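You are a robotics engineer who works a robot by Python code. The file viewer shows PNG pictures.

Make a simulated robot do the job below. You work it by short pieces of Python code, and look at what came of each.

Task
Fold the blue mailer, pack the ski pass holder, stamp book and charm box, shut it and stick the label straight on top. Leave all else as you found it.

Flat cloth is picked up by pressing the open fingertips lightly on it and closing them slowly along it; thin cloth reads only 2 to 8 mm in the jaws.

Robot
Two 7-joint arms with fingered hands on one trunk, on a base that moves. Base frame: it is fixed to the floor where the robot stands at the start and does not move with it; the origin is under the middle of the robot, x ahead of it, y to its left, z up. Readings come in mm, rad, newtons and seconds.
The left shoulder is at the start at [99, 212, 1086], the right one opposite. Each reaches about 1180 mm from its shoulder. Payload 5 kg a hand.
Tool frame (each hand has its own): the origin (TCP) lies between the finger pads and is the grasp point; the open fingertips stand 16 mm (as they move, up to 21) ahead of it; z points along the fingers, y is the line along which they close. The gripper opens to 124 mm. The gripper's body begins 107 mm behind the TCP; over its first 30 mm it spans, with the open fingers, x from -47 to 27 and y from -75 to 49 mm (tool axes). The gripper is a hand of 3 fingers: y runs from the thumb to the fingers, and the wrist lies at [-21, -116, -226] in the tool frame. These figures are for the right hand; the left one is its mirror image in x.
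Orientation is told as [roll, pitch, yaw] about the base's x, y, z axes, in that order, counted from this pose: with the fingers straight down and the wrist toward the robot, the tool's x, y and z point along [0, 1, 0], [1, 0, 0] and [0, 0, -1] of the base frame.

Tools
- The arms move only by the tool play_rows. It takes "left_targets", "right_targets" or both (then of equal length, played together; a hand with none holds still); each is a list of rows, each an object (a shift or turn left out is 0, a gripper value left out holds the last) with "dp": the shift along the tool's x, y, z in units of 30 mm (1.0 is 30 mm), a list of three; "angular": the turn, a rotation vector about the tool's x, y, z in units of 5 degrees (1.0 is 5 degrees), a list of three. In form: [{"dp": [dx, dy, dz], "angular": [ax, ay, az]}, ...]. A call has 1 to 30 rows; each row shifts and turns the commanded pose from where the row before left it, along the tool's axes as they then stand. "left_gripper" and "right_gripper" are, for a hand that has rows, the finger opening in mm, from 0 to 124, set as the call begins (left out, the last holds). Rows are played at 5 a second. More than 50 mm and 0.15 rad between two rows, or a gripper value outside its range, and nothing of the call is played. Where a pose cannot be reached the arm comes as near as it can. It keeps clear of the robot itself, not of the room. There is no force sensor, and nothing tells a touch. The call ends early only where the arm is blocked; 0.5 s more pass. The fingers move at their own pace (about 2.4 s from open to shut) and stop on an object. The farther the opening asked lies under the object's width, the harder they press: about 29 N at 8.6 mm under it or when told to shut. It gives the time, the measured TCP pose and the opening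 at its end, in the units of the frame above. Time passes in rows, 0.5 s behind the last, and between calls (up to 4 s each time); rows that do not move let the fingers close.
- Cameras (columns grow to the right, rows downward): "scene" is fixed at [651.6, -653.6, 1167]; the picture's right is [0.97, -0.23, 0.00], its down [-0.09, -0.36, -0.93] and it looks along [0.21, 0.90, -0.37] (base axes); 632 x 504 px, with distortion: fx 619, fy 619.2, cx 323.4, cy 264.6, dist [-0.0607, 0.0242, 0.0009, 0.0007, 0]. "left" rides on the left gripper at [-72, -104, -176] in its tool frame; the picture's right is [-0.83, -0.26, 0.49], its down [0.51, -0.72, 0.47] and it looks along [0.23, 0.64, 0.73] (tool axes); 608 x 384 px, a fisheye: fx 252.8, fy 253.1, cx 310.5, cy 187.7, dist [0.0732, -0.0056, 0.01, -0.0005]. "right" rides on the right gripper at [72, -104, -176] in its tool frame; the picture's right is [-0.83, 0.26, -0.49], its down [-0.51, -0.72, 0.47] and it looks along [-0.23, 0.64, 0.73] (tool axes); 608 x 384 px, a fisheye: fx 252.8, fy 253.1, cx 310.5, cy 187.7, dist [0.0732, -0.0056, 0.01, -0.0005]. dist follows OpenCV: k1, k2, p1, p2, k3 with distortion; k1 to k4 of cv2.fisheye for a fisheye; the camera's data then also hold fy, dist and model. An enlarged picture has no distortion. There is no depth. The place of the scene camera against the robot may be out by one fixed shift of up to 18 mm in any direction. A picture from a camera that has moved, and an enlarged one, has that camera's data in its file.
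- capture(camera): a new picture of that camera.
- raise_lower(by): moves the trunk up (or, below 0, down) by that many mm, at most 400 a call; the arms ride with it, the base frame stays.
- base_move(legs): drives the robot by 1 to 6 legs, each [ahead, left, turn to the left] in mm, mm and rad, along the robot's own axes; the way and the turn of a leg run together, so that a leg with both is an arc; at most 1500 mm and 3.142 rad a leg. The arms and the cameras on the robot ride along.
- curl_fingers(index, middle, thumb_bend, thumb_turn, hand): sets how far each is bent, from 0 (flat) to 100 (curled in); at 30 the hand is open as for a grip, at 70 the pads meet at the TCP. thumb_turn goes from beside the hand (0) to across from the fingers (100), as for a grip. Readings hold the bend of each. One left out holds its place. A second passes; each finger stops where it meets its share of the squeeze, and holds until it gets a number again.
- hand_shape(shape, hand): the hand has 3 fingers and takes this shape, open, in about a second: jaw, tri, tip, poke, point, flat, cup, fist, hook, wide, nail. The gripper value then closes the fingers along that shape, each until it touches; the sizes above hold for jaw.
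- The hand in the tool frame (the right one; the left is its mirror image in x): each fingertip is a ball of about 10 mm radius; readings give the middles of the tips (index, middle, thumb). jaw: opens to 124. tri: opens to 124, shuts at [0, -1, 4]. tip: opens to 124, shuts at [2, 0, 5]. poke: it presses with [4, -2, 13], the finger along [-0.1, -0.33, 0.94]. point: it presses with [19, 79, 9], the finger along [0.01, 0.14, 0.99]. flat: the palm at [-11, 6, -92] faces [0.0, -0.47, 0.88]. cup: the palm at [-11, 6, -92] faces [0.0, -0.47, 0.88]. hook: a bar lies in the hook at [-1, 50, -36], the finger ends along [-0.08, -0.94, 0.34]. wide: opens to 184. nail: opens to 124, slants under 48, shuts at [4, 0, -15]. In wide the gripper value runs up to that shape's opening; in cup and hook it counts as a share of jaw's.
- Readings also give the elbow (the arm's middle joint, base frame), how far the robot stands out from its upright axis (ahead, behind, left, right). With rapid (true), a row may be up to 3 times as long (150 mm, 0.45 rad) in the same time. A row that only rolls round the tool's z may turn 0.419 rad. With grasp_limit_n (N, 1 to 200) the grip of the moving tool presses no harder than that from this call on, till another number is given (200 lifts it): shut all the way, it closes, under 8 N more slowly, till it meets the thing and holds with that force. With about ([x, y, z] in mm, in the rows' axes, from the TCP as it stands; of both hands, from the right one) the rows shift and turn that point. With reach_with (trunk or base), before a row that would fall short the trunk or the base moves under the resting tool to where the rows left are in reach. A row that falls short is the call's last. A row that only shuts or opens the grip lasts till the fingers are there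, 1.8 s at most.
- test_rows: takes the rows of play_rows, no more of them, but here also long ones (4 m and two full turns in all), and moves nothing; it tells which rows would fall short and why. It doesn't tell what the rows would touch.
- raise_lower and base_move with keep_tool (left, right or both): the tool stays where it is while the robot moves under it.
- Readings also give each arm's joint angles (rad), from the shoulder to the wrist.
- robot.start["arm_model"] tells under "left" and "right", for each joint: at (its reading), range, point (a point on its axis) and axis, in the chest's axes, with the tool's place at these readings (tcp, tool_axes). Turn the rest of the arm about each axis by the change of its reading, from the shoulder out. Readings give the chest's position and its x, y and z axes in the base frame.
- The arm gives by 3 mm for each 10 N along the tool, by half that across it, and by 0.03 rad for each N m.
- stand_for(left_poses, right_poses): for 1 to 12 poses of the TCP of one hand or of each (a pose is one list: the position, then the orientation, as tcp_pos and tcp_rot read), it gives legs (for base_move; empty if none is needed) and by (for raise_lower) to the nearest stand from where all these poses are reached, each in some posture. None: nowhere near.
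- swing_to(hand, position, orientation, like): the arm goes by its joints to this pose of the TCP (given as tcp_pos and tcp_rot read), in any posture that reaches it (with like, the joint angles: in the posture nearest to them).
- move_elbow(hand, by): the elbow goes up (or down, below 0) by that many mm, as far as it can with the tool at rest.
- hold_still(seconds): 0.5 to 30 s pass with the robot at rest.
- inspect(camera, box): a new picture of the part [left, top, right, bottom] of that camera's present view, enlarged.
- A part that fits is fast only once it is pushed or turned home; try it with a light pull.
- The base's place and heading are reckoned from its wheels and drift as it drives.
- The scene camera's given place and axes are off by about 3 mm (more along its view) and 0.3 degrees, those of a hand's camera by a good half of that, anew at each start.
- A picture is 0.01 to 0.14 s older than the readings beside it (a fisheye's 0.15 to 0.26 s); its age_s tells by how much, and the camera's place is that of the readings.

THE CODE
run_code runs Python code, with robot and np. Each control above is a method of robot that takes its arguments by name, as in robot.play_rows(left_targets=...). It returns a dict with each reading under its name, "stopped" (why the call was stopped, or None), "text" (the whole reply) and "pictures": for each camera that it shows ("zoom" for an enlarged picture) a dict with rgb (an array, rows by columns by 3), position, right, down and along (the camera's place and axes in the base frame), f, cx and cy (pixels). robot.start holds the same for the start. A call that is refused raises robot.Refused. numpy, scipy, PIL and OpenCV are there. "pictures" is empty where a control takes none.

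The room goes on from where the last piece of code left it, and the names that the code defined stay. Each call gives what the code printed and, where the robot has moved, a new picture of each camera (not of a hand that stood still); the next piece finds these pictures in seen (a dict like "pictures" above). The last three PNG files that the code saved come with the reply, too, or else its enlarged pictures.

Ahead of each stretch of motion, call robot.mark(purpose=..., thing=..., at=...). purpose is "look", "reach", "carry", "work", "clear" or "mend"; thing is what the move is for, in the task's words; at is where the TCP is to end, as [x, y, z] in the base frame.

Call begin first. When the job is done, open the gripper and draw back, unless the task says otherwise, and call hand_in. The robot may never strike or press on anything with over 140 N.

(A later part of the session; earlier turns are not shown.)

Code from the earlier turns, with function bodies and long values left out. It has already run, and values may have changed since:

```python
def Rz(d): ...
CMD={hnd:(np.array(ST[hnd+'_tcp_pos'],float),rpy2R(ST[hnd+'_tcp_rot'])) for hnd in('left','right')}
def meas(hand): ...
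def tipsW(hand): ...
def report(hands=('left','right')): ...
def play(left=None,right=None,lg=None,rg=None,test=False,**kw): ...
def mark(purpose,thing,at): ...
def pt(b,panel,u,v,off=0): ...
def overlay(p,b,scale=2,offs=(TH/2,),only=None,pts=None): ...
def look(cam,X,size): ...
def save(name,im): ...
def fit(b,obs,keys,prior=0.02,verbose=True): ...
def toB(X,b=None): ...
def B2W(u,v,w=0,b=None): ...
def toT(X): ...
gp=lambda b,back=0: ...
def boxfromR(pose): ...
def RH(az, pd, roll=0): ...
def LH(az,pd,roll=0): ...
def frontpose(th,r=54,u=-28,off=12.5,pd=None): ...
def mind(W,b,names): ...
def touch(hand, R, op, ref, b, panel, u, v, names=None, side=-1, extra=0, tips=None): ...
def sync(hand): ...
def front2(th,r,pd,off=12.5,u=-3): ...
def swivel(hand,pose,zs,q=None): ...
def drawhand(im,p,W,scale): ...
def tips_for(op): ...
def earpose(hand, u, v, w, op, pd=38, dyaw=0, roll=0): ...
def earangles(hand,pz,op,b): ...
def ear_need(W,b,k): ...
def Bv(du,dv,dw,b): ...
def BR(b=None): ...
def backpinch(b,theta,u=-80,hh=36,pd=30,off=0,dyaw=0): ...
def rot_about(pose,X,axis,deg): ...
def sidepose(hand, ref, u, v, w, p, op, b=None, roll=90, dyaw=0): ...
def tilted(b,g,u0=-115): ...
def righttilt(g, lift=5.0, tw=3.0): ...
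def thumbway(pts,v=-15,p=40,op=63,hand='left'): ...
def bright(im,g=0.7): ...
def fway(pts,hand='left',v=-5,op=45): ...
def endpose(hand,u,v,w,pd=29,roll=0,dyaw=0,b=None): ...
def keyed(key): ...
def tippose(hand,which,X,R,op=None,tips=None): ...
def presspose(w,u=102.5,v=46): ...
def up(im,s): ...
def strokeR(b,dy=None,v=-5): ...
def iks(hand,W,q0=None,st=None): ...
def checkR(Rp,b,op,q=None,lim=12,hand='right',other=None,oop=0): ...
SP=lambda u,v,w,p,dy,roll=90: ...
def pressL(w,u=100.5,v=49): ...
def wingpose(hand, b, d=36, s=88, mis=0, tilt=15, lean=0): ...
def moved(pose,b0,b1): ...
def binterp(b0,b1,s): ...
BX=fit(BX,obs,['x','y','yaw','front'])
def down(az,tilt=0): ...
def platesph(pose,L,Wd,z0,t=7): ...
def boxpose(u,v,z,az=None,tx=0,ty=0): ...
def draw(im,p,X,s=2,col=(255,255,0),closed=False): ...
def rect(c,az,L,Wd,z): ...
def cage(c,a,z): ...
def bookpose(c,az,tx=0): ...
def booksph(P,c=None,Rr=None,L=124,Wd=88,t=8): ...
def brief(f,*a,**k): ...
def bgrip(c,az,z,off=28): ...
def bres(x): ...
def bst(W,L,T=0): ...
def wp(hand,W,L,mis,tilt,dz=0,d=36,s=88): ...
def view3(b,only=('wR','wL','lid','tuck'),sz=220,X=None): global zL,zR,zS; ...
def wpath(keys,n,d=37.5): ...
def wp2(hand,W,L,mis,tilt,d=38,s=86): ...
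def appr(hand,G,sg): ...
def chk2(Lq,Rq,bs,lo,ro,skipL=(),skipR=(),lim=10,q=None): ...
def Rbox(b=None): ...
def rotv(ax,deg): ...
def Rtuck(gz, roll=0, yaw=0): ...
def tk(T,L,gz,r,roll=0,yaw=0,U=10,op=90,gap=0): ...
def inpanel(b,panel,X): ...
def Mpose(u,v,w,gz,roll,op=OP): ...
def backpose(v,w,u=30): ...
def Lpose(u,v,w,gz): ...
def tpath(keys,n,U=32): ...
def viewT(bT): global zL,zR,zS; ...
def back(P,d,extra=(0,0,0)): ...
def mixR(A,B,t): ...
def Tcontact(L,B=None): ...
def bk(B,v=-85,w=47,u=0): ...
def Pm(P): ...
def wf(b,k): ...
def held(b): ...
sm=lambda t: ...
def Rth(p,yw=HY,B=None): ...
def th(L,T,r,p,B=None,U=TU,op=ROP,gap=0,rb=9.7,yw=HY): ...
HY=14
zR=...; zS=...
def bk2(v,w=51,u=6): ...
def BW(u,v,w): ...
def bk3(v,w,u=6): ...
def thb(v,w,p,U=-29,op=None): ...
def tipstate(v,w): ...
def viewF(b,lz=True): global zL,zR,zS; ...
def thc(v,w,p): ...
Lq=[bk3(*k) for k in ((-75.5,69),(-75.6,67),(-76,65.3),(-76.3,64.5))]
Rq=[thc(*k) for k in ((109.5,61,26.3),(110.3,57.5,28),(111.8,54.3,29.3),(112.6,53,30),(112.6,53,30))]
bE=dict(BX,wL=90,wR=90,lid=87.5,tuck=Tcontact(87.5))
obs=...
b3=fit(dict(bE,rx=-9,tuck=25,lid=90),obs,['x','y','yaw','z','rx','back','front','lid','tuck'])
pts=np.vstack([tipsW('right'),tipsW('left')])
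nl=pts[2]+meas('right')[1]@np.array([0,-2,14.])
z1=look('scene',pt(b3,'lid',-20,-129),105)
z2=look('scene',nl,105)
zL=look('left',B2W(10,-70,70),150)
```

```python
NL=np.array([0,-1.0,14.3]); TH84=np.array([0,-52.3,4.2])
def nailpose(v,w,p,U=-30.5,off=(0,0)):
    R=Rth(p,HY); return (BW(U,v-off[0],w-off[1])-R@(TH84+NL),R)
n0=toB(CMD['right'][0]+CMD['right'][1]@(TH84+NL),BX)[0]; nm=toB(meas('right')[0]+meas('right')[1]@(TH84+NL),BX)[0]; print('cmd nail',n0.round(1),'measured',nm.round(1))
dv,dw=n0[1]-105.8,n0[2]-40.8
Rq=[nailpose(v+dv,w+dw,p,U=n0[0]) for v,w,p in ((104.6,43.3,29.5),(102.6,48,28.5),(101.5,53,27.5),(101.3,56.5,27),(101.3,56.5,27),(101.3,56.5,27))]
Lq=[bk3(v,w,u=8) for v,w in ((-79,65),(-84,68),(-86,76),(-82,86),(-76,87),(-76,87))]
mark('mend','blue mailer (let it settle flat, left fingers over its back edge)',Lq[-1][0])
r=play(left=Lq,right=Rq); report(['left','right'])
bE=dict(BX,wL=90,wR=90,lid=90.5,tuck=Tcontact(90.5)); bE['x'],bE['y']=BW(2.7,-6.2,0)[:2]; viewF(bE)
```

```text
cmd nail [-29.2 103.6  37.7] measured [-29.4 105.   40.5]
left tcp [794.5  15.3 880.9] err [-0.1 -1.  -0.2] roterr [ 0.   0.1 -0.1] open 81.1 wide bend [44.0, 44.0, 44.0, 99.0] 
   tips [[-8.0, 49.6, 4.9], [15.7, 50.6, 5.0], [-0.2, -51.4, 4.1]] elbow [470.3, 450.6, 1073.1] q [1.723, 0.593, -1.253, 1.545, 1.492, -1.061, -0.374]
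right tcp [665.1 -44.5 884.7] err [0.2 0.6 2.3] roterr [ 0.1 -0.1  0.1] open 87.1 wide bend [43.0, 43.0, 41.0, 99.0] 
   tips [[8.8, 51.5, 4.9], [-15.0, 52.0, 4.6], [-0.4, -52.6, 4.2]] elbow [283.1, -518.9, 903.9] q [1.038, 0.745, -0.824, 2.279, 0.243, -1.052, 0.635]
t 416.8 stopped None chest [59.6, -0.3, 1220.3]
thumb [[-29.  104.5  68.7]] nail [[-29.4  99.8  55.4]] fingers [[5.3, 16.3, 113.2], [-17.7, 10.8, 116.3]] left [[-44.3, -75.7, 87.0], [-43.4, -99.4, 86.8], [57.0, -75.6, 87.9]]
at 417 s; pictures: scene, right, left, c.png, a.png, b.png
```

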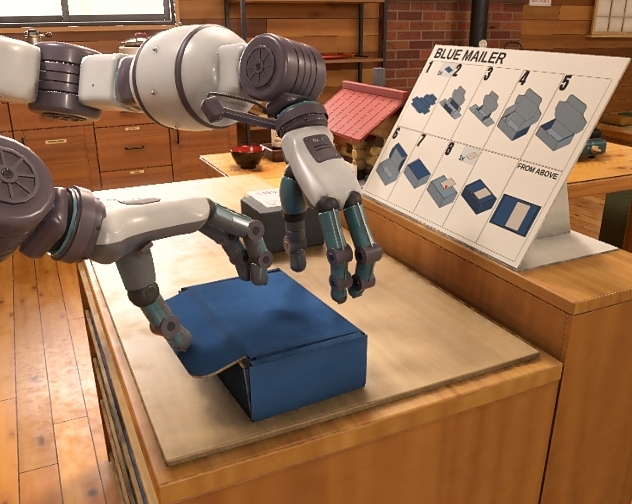

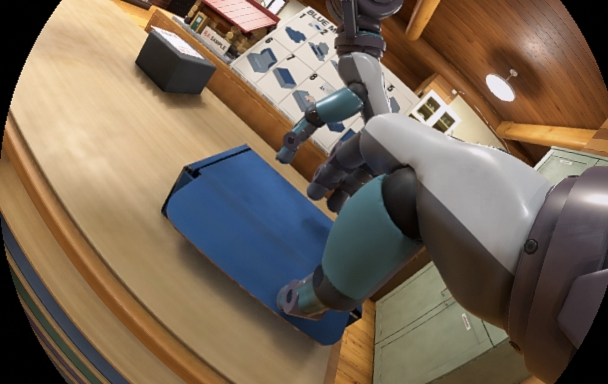

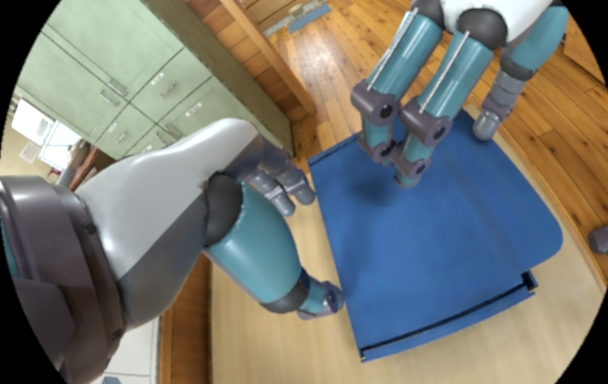

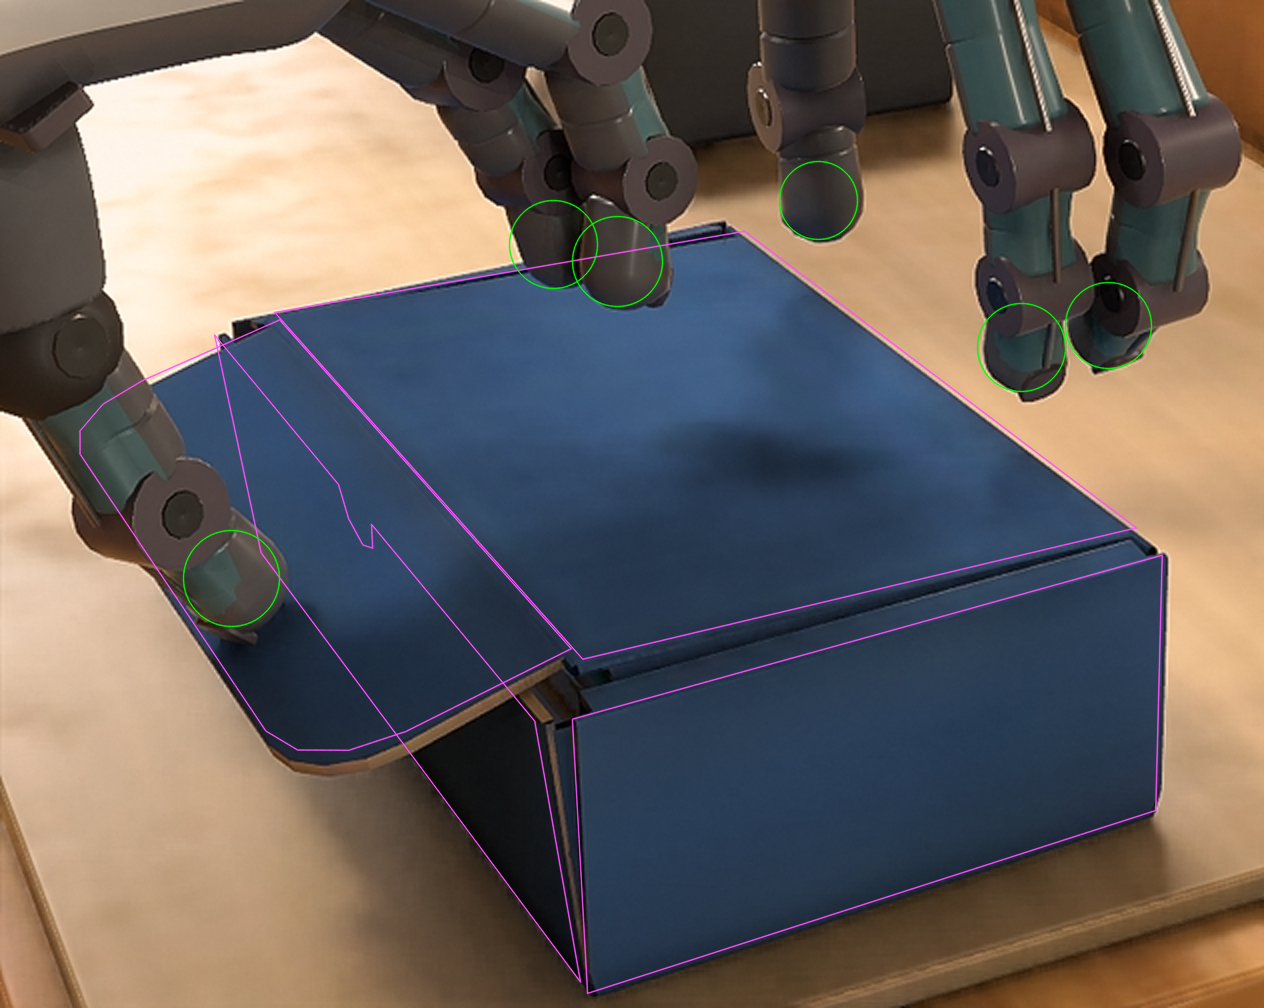

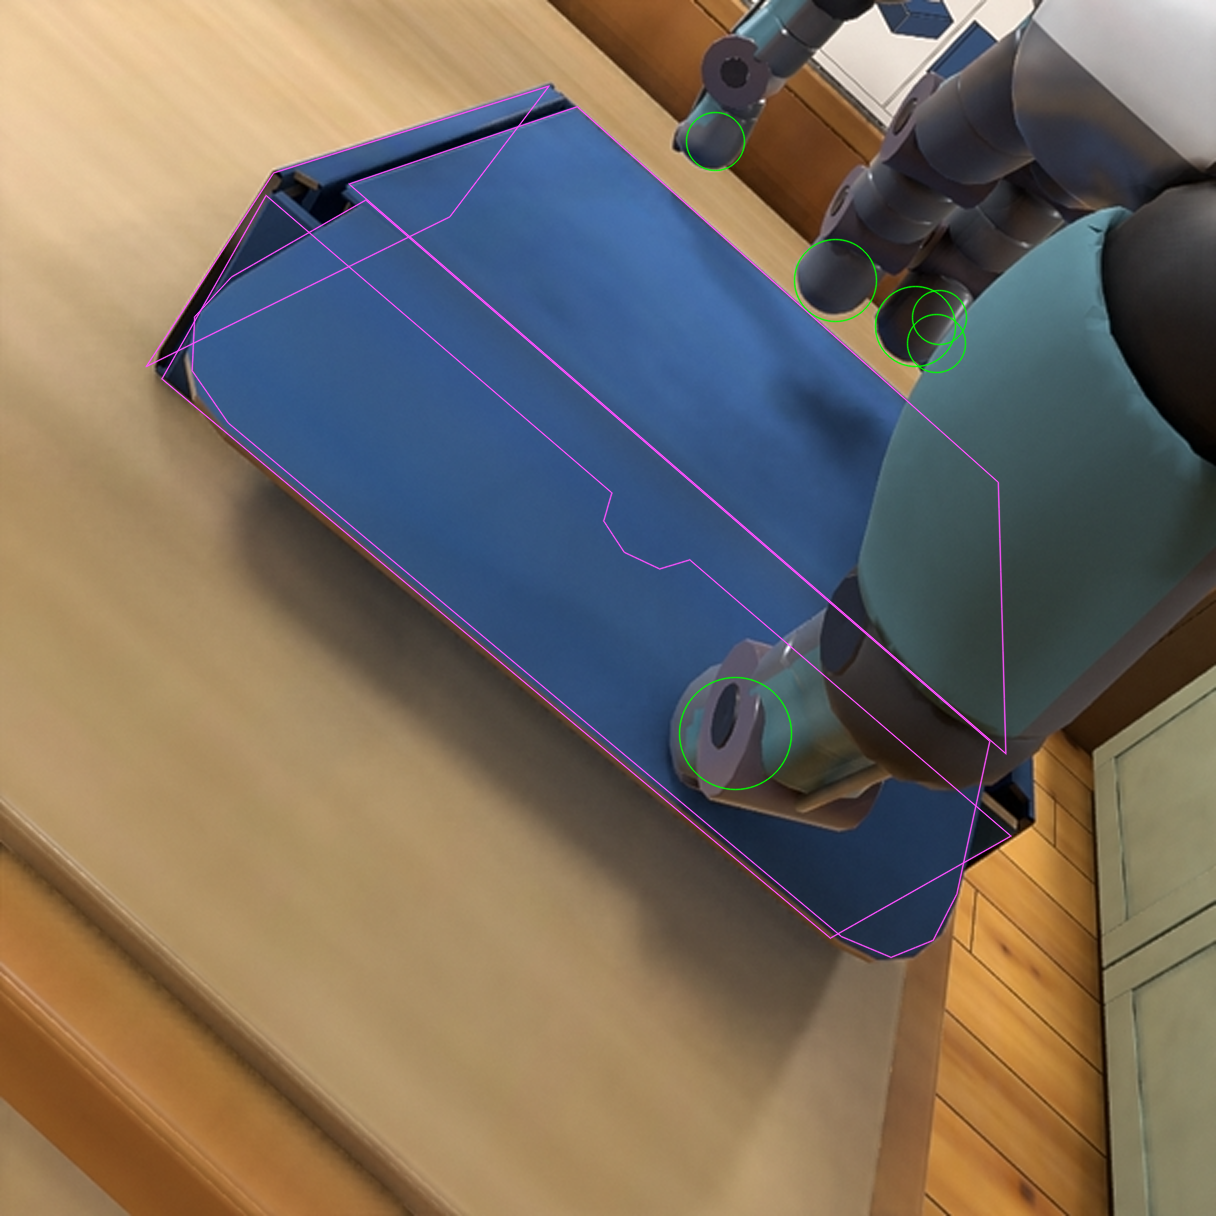

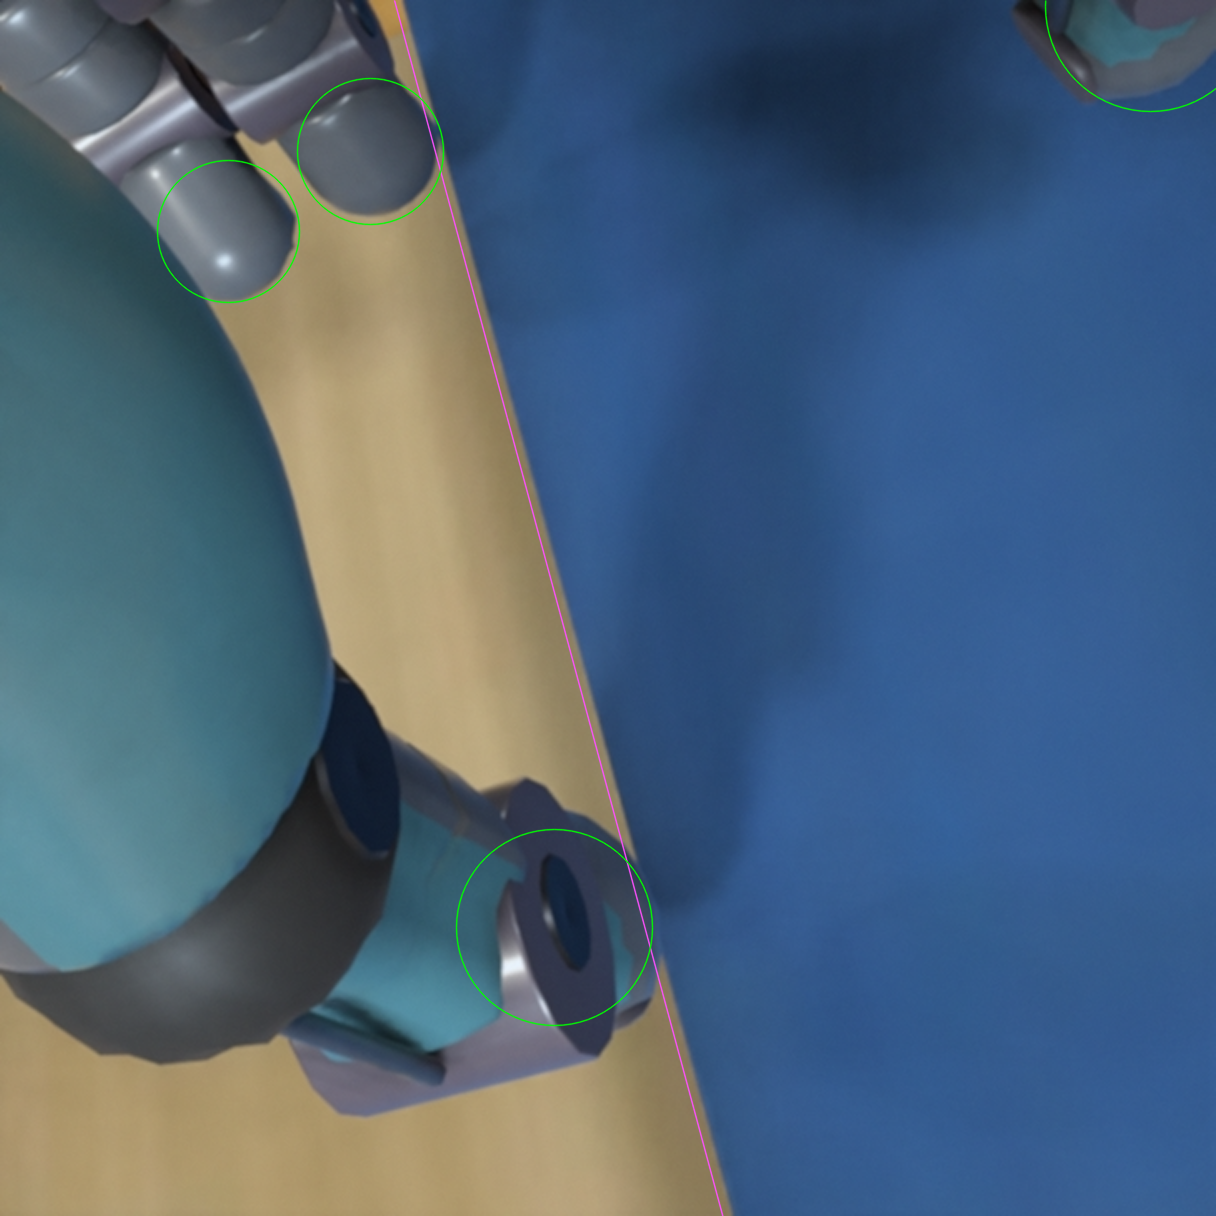

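```python
obs=[(zS,'lid',-97.5,-258,0,(573,669)),(zS,'oR',-171.5,-67.7,-1,(1167,554)),(zS,'oR',-108,-67.7,-1,(1160,813)),(zS,'oR',-171.5,67.7,-1,(576,718)),(zS,'front',-105,129,0,(548,724)),(zS,'oL',171.5,-67.7,-1,(722,222)),(zS,'oL',171.5,67.7,-1,(233,322)),(zS,'front',105,129,-1,(219,338)),(zS,'tuck',-70.5,-316,-1,(272,750)),(zS,'oR',-108,67.7,-1,(592,995)),
(zR,'lid',97.5,-258,-1,(344,190)),(zR,'oL',171.5,-67.7,-1,(550,84)),(zR,'oL',171.5,67.7,-1,(272,172)),(zR,'front',105,129,0,(270,195)),(zR,'tuck',81.5,-313,-1,(194,393)),(zR,'lid',97.5,-129,-1,(577,109)),(zR,'front',-105,129,0,(1016,833))]
b3=fit(dict(bE,tuck=20),obs,['x','y','yaw','z','rx','back','front','lid','tuck'])
BX.update(x=b3['x'],y=b3['y'],yaw=b3['yaw'],back=88.3,front=85.0); Uv=Rz(BX['yaw'])[:,0]; Vv=Rz(BX['yaw'])[:,1]
nl=meas('right')[0]+meas('right')[1]@(TH84+NL); print('nail',inpanel(b3,'tuck',nl).round(1),toB(nl,BX).round(1),'cmd',toB(CMD['right'][0]+CMD['right'][1]@(TH84+NL),BX).round(1))
print('hinge',toB(pt(b3,'lid',0,-129),BX).round(1),'left',toB(tipsW('left'),BX).round(1).tolist())
for L in (90,89,88,87,86,85,84,82,80,77,74,71):
    T=Tcontact(L); b=dict(BX,lid=L,tuck=T); print(L,round(T,1),'CE',round(-258-inpanel(b,'tuck',pt(b,'front',30,129,0))[0][1],1),'abs',round(91.7-L-T),'r48.5',toB(pt(b,'tuck',0,-306.5,-1.4),BX).round(1)[0,1:])
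```

```text
{'x': 725.1, 'y': -8.8, 'yaw': 106.3, 'z': 790.4, 'rx': -0.1, 'back': 89.0, 'front': 84.4, 'lid': 89.1, 'tuck': 19.5} res [1.3 0.4 0.6 0.6 0.8 0.4 0.2 0.9 0.8 0.1 0.7 0.9 1.2 0.9 1.5 0.4 0.6]
nail [[ -30.3 -302.7   -2.1]] [[-30.3 105.2  55.6]] cmd [[-30.7 105.7  53.4]]
hinge [[  0.  -67.   63.1]] left [[-46.4, -69.1, 87.0], [-45.6, -92.8, 86.8], [54.9, -69.3, 87.9]]
90 14.7 CE 11.1 abs -13 r48.5 [108.6  57.3]
89 25.1 CE 12.1 abs -22 r48.5 [106.4  51.9]
88 34.0 CE 13.5 abs -30 r48.5 [103.4  48. ]
87 41.6 CE 15.1 abs -37 r48.5 [100.3  45.5]
86 47.9 CE 16.9 abs -42 r48.5 [97.3 44.2]
85 53.3 CE 18.8 abs -47 r48.5 [94.6 43.8]
84 57.8 CE 20.8 abs -50 r48.5 [92.2 44. ]
82 65.0 CE 25.0 abs -55 r48.5 [88.1 45.6]
80 70.5 CE 29.3 abs -59 r48.5 [84.8 48.4]
77 76.7 CE 35.9 abs -62 r48.5 [80.9 53.5]
74 81.5 CE 42.7 abs -64 r48.5 [77.7 59.3]
71 85.5 CE 49.4 abs -65 r48.5 [74.7 65.3]
at 417 s; pictures: none, as the robot has not moved
```

```python
eL=meas('left')[0]-CMD['left'][0]
Lq=[bk3(v,w,u=4.5) for v,w in ((-67.2,82),(-66.4,77),(-66.4,74.3))]
mark('work','blue mailer (hold its back edge down)',Lq[-1][0])
r=play(left=Lq+[Lq[-1]]); report(['left'])
def npath(L,T,rr=45.5): return toB(pt(dict(BX,lid=L,tuck=T),'tuck',0,-258-rr,-1.4),BX)[0,1:]
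Rq=[]
for L,p,ld in ((89,27.5,0.2),(88,29,.5),(87,30.5,.8),(86,32,1),(85,33.5,1),(84.4,34.3,1),(84.4,34.3,1)):
    v,w=npath(L,Tcontact(L)); Rq.append(nailpose(v,w,p,off=(-0.5+1.5*ld,2.2+0.7*ld))); print(round(v,1),round(w,1),end=' | ')
mark('work','blue mailer (fold the tuck flap over the front wall)',Rq[-1][0])
r=play(right=Rq); print(); report(['left','right'])
bE=dict(BX,wL=90,wR=90,lid=84.4,tuck=Tcontact(84.4)); viewF(bE)
```

```text
left tcp [791.4  15.4 870.4] err [-0.8 -0.   3.5] roterr [-0.2 -0.1 -0.1] open 80.0 wide bend [44.0, 44.0, 44.0, 99.0] 
   tips [[-9.0, 50.3, 4.6], [15.7, 50.6, 5.0], [-0.2, -51.4, 4.1]] elbow [468.5, 453.0, 1065.7] q [1.703, 0.595, -1.253, 1.546, 1.482, -1.045, -0.374]
t 418.0 stopped None chest [59.2, -0.3, 1220.4]
103.6 53.0 | 100.8 49.5 | 97.9 47.3 | 95.1 46.2 | 92.5 45.9 | 91.1 46.1 | 91.1 46.1 | 
left tcp [791.3  15.2 870.7] err [-0.9 -0.2  3.8] roterr [-0.2 -0.2 -0.1] open 79.9 wide bend [44.0, 44.0, 44.0, 99.0] 
   tips [[-8.5, 49.1, 5.0], [15.7, 50.6, 5.0], [-0.2, -51.1, 3.8]] elbow [467.5, 453.2, 1067.8] q [1.703, 0.597, -1.253, 1.548, 1.48, -1.044, -0.375]
right tcp [671.3 -42.7 879.4] err [-3.2 -0.8  2.8] roterr [-0.3  0.7 -0.2] open 83.6 wide bend [43.0, 43.0, 44.0, 99.0] 
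   tips [[8.8, 51.5, 4.9], [-15.0, 52.0, 4.6], [0.8, -53.5, 3.2]] elbow [266.1, -514.3, 886.2] q [0.97, 0.742, -0.817, 2.267, 0.091, -0.935, 0.667]
t 419.9 stopped None chest [59.5, -0.5, 1220.7]
thumb [[-29.5 102.8  58.9]] nail [[-30.1  96.7  46.2]] fingers [[3.5, 18.5, 112.7], [-19.5, 13.6, 116.5]] left [[-45.1, -65.4, 76.9], [-44.9, -89.7, 77.0], [55.4, -66.3, 77.6]]
at 420 s; pictures: scene, right, left, c.png, a.png, b.png
```

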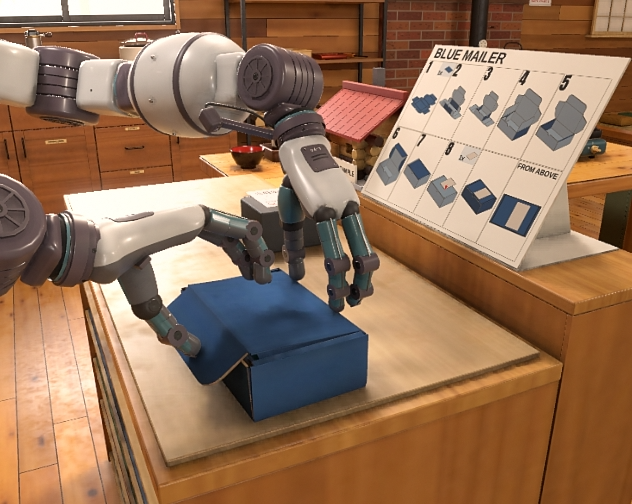

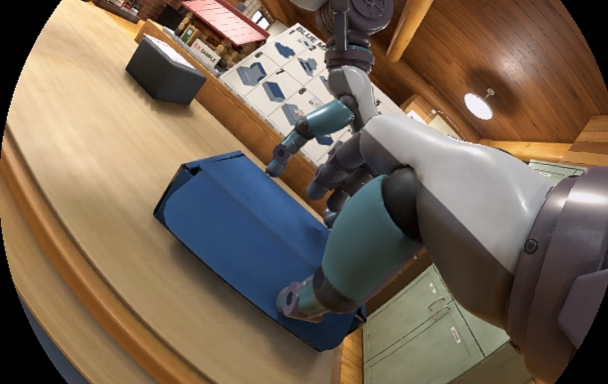

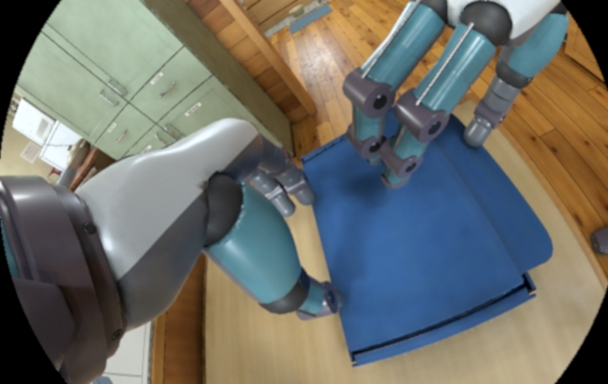

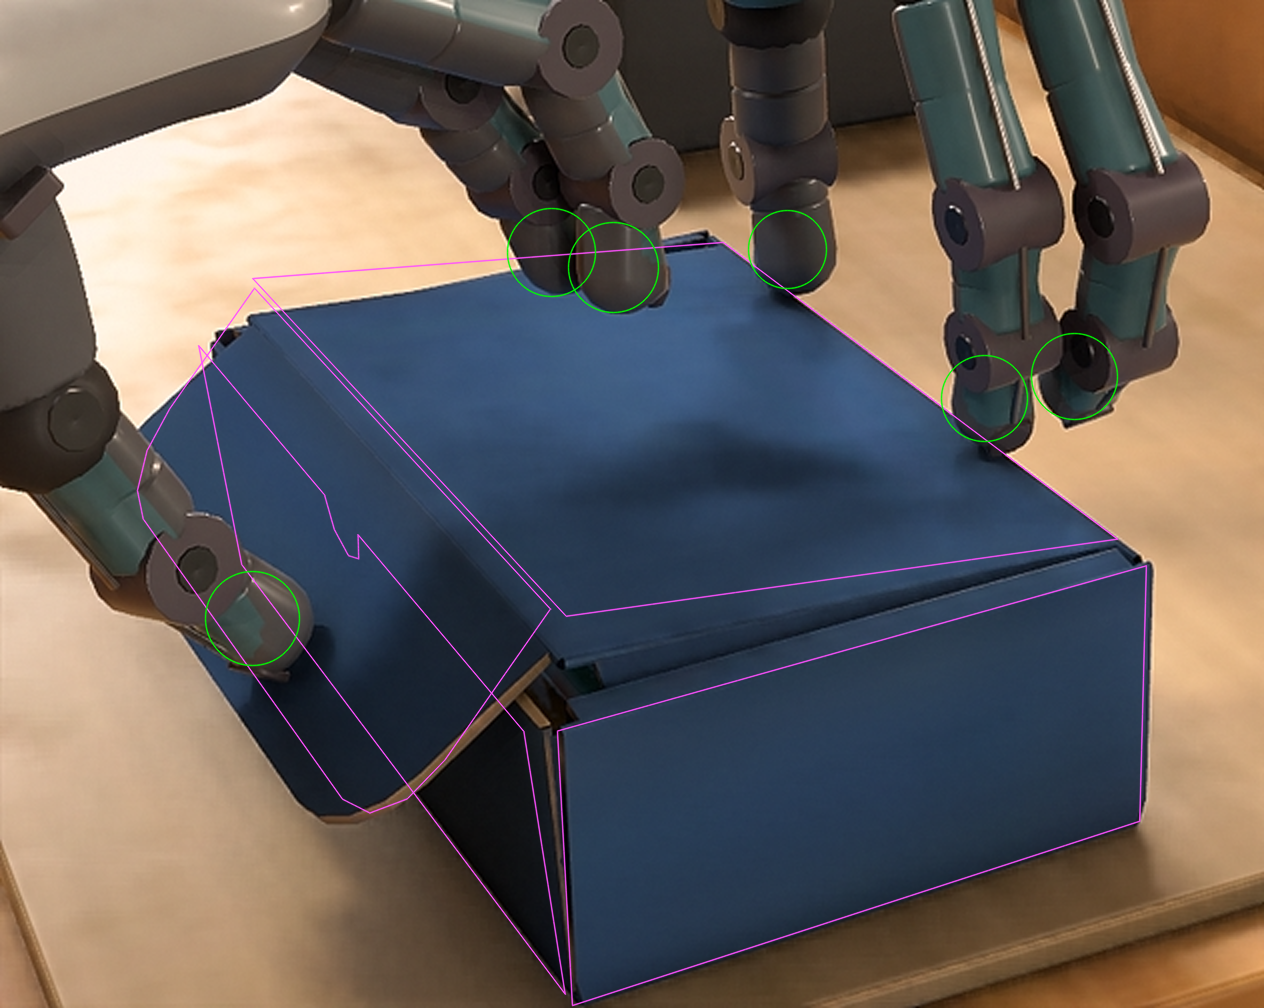

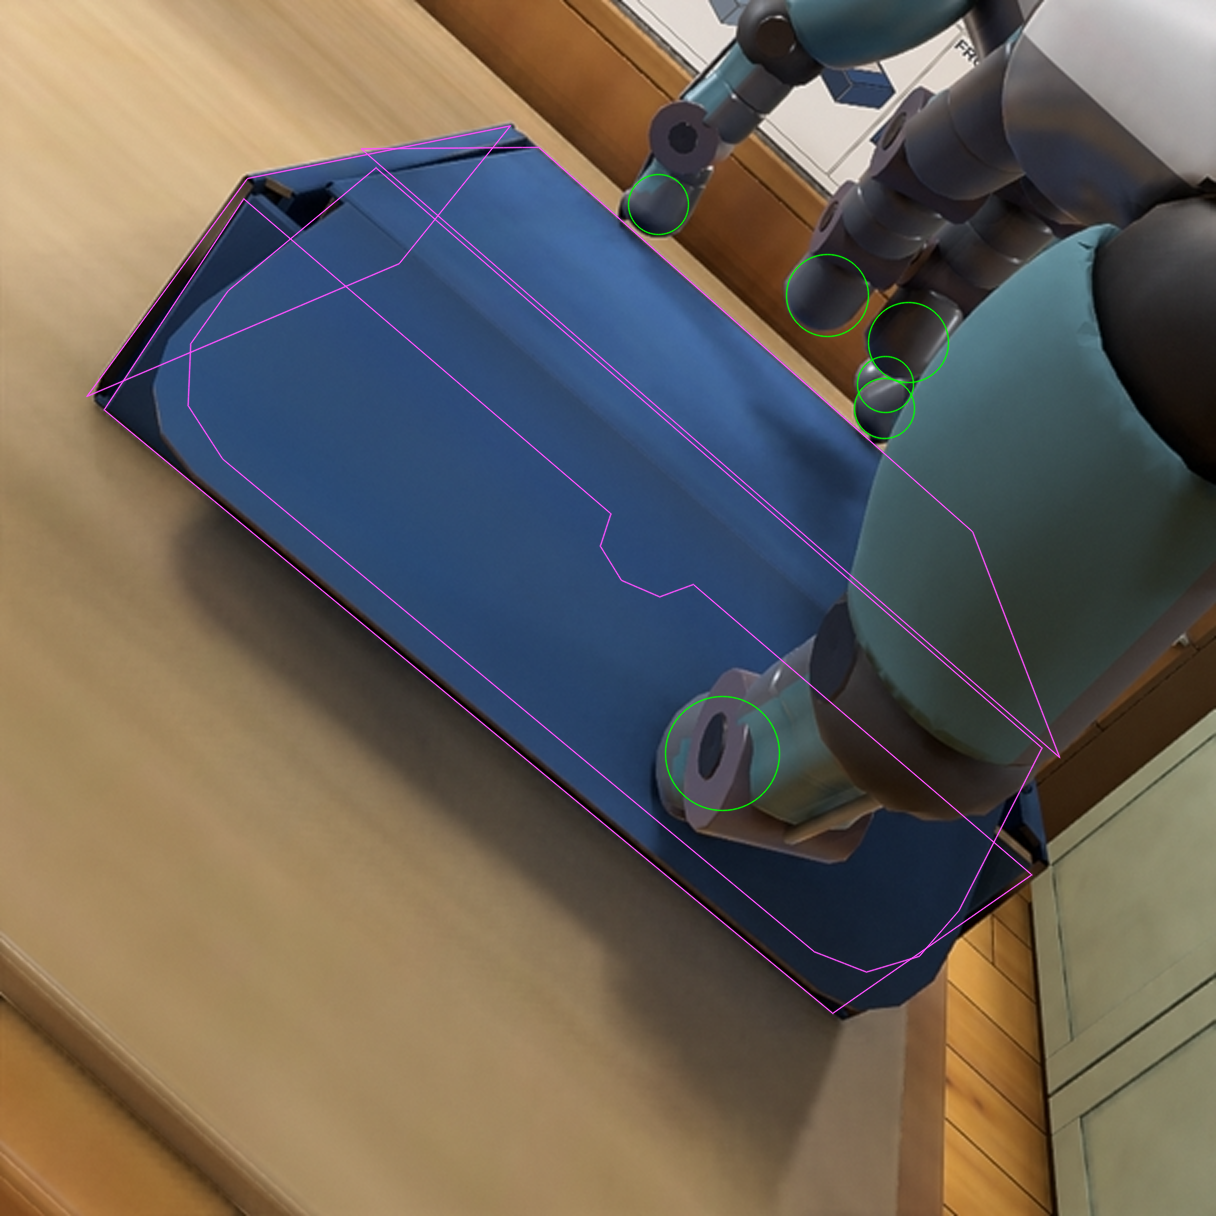

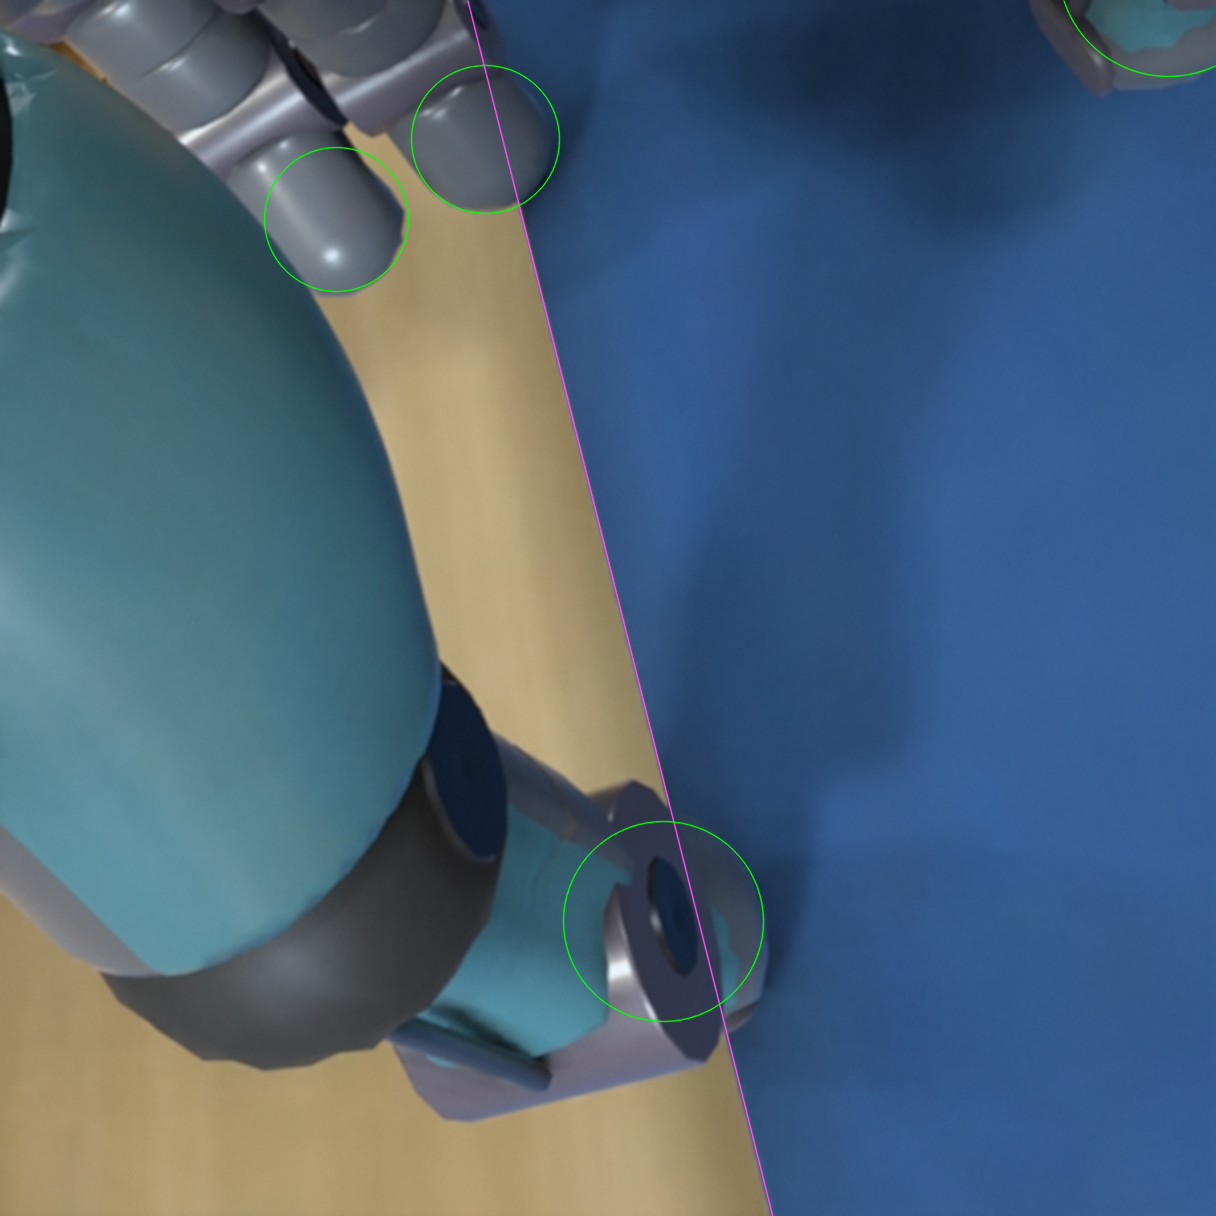

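```python
obs=[(zS,'lid',-97.5,-258,0,(561,663)),(zS,'lid',97.5,-258,-1,(249,318)),(zS,'oR',-171.5,-67.7,-1,(1152,563)),(zS,'oR',-108,-67.7,-1,(1143,822)),(zS,'oR',-171.5,67.7,-1,(560,732)),(zS,'front',-105,129,0,(548,728)),(zS,'oL',171.5,-67.7,-1,(706,232)),(zS,'oL',171.5,67.7,-1,(214,332)),(zS,'tuck',-70.5,-316,-1,(302,806)),(zS,'tuck',-81.5,-313,-1,(324,818)),
(zR,'lid',97.5,-258,-1,(331,185)),(zR,'oL',171.5,-67.7,-1,(513,125)),(zR,'oL',171.5,67.7,-1,(247,177)),(zR,'front',105,129,0,(254,192)),(zR,'tuck',81.5,-313,-1,(160,438)),(zR,'tuck',89.5,-305,-1,(154,385)),(zR,'lid',97.5,-129,-1,(540,149)),(zR,'front',-105,129,0,(1035,862))]
b3=fit(dict(bE,tuck=43,lid=88,front=89),obs,['x','y','yaw','z','rx','back','front','lid','tuck'])
nl=meas('right')[0]+meas('right')[1]@(TH84+NL); print('nail',inpanel(b3,'tuck',nl).round(1),toB(nl,BX).round(1),'cmd',toB(CMD['right'][0]+CMD['right'][1]@(TH84+NL),BX).round(1))
for nm,X in (('hinge',pt(b3,'lid',0,-129)),('crease',pt(b3,'lid',-30,-258)),('corner',pt(b3,'tuck',-30,-316,-1.4)),('walltop',pt(b3,'front',-30,129))): print(nm,toB(X,BX).round(1))
pts=tipsW('right'); z2=look('scene',nl,105); save('a.png',overlay(z2,b3,only=('tuck','front'),offs=(-1.4,),pts=pts))
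z1=look('scene',pt(b3,'lid',-97,-258),70); save('c.png',overlay(z1,None))
B4=dict(BX,back=b3['back'],front=b3['front'])
for L in (89,88,87,86,85,84,82,80,77,74,71):
    T=Tcontact(L,B4); b=dict(B4,lid=L,tuck=T); print(L,round(T,1),'CE',round(-258-inpanel(b,'tuck',pt(b,'front',30,129,0))[0][1],1),'abs',round(180-B4['back']-L-T),'r42',toB(pt(b,'tuck',0,-300,-1.4),BX).round(1)[0,1:],'corner',toB(pt(b,'tuck',0,-316,-1.4),BX).round(1)[0,1:])
```

```text
{'x': 725.6, 'y': -9.6, 'yaw': 106.5, 'z': 790.7, 'rx': -0.0, 'back': 89.3, 'front': 86.8, 'lid': 87.5, 'tuck': 39.4} res [0.9 0.8 0.5 0.4 0.5 0.7 0.6 0.2 1.6 2.1 0.7 0.5 1.1 1.5 1.7 3.  0.5 0.2]
nail [[ -29.1 -298.2    0.2]] [[-30.3  94.   46.4]] cmd [[-30.5  90.1  43.2]]
hinge [[ -0.7 -67.   63.3]]
crease [[-31.1  61.7  70.3]]
corner [[-31.3 109.3  37.2]]
walltop [[-31.2  69.1  63.2]]
89 17.5 CE 8.0 abs -16 r42 [103.   56.6] corner [118.4  52.3]
88 30.3 CE 9.3 abs -28 r42 [100.   50.7] corner [114.2  43.3]
87 40.6 CE 11.0 abs -37 r42 [96.4 47.1] corner [109.2  37.5]
86 48.6 CE 12.8 abs -44 r42 [93.1 45.3] corner [104.6  34.2]
85 55.0 CE 14.8 abs -49 r42 [90.1 44.8] corner [100.5  32.6]
84 60.1 CE 16.9 abs -53 r42 [87.5 45.1] corner [97.1 32.2]
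82 67.8 CE 21.2 abs -59 r42 [83.5 47.1] corner [91.8 33.4]
80 73.4 CE 25.6 abs -63 r42 [80.6 50.2] corner [87.9 36. ]
77 79.4 CE 32.3 abs -66 r42 [77.1 55.7] corner [83.7 41.2]
74 84.0 CE 39.1 abs -67 r42 [74.4 61.8] corner [80.5 47. ]
71 87.6 CE 45.8 abs -68 r42 [71.8 68. ] corner [77.8 53.2]
at 420 s; pictures: a.png, c.png
```

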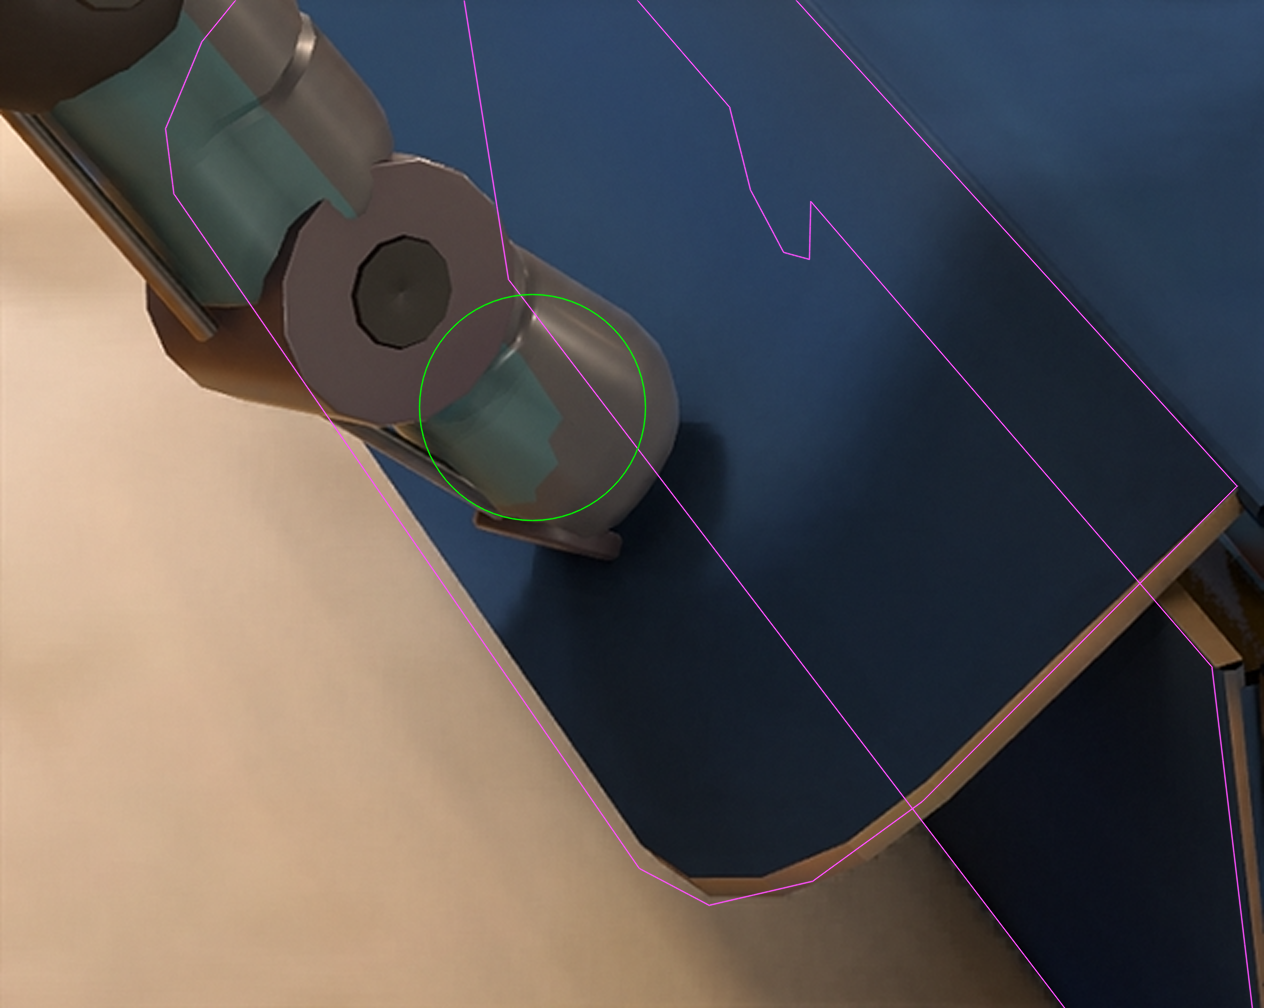

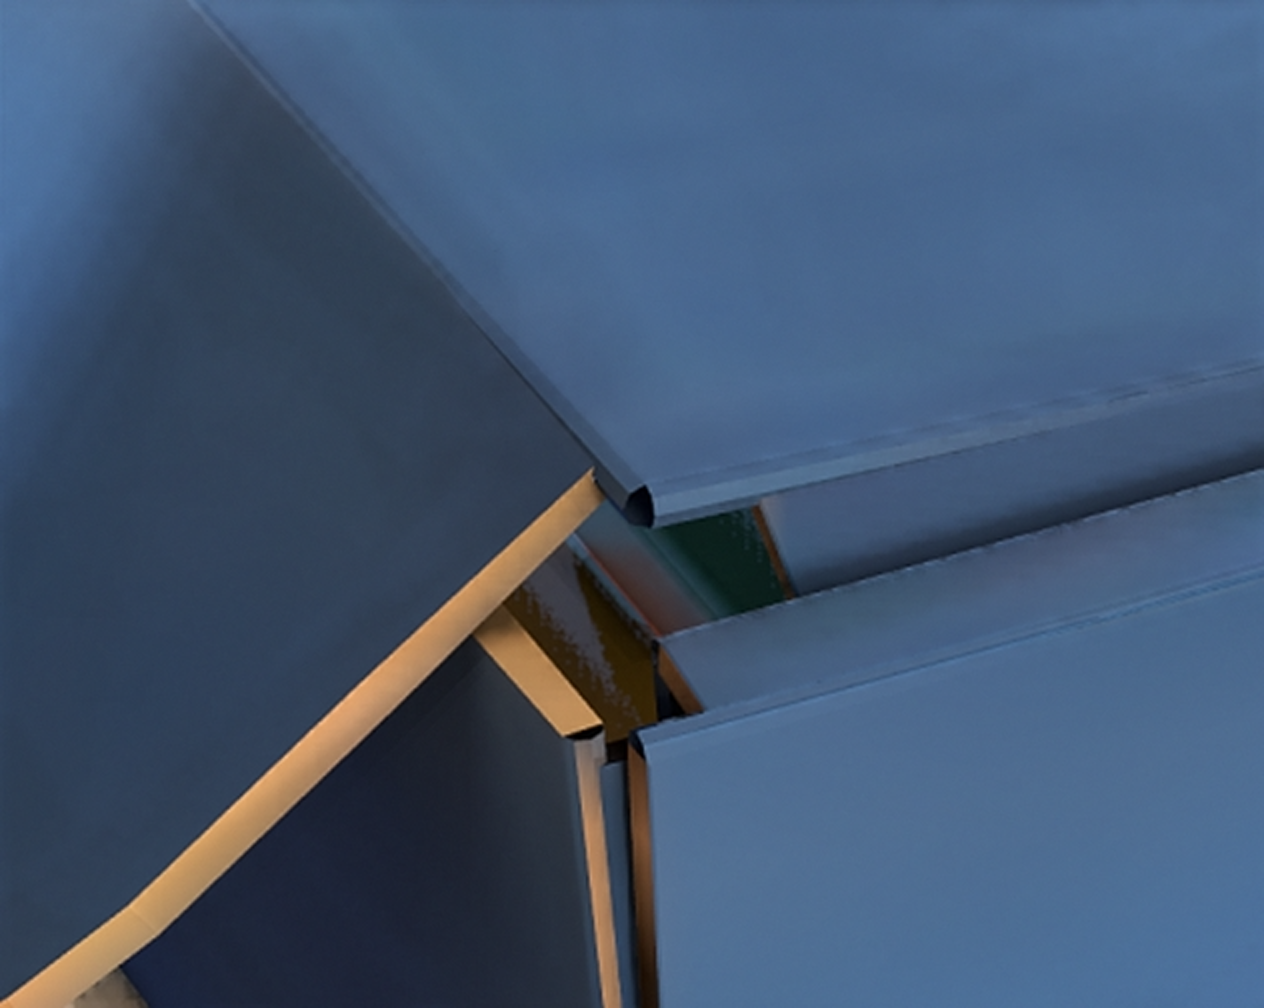

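```python
BX.update(back=89.0,front=88.3)
Rq=[]
for L,p in ((87.2,34.6),(86.2,35.3),(85,36.2),(83.5,37.3),(82,38.3),(82,38.3)):
    T=Tcontact(L); v,w=npath(L,T,41); Rq.append(nailpose(v,w,p,off=(3.2,3.0))); print(round(T),round(v,1),round(w,1),end=' | ')
mark('work','blue mailer (fold the tuck flap over the front wall)',Rq[-1][0])
r=play(right=Rq); print(); report(['left','right'])
bE=dict(BX,wL=90,wR=90,lid=82,tuck=Tcontact(82)); viewF(bE,lz=False)
print('nail',toB(meas('right')[0]+meas('right')[1]@(TH84+NL),BX).round(1))
```

```text
45 93.3 45.5 | 53 89.8 44.1 | 60 86.4 44.1 | 67 83.0 45.4 | 72 80.5 47.4 | 72 80.5 47.4 | 
left tcp [791.1  15.5 870.9] err [-1.1  0.1  4. ] roterr [-0.2 -0.2 -0.1] open 79.8 wide bend [44.0, 44.0, 45.0, 99.0] 
   tips [[-8.1, 50.1, 4.9], [15.7, 50.6, 5.0], [-0.2, -51.1, 3.8]] elbow [467.7, 448.9, 1067.0] q [1.703, 0.597, -1.253, 1.548, 1.48, -1.044, -0.374]
right tcp [681.6 -40.1 882.3] err [-2.2 -0.9  2.3] roterr [-0.7  0.6 -0.2] open 83.8 wide bend [43.0, 43.0, 43.0, 99.0] 
   tips [[8.8, 51.5, 4.9], [-15.0, 52.0, 4.6], [0.4, -52.7, 4.2]] elbow [252.6, -510.0, 878.2] q [0.937, 0.726, -0.803, 2.251, 0.005, -0.876, 0.675]
t 421.4 stopped None chest [59.3, -0.4, 1220.7]
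thumb [[-30.4  88.6  58.9]] nail [[-31.   81.6  46.6]] fingers [[3.3, 9.5, 118.4], [-19.7, 4.9, 122.6]] left [[-45.8, -65.8, 77.2], [-44.5, -89.5, 77.2], [55.7, -66.2, 77.8]]
nail [[-31.1  80.3  47.2]]
at 421 s; pictures: scene, right, c.png, a.png
```

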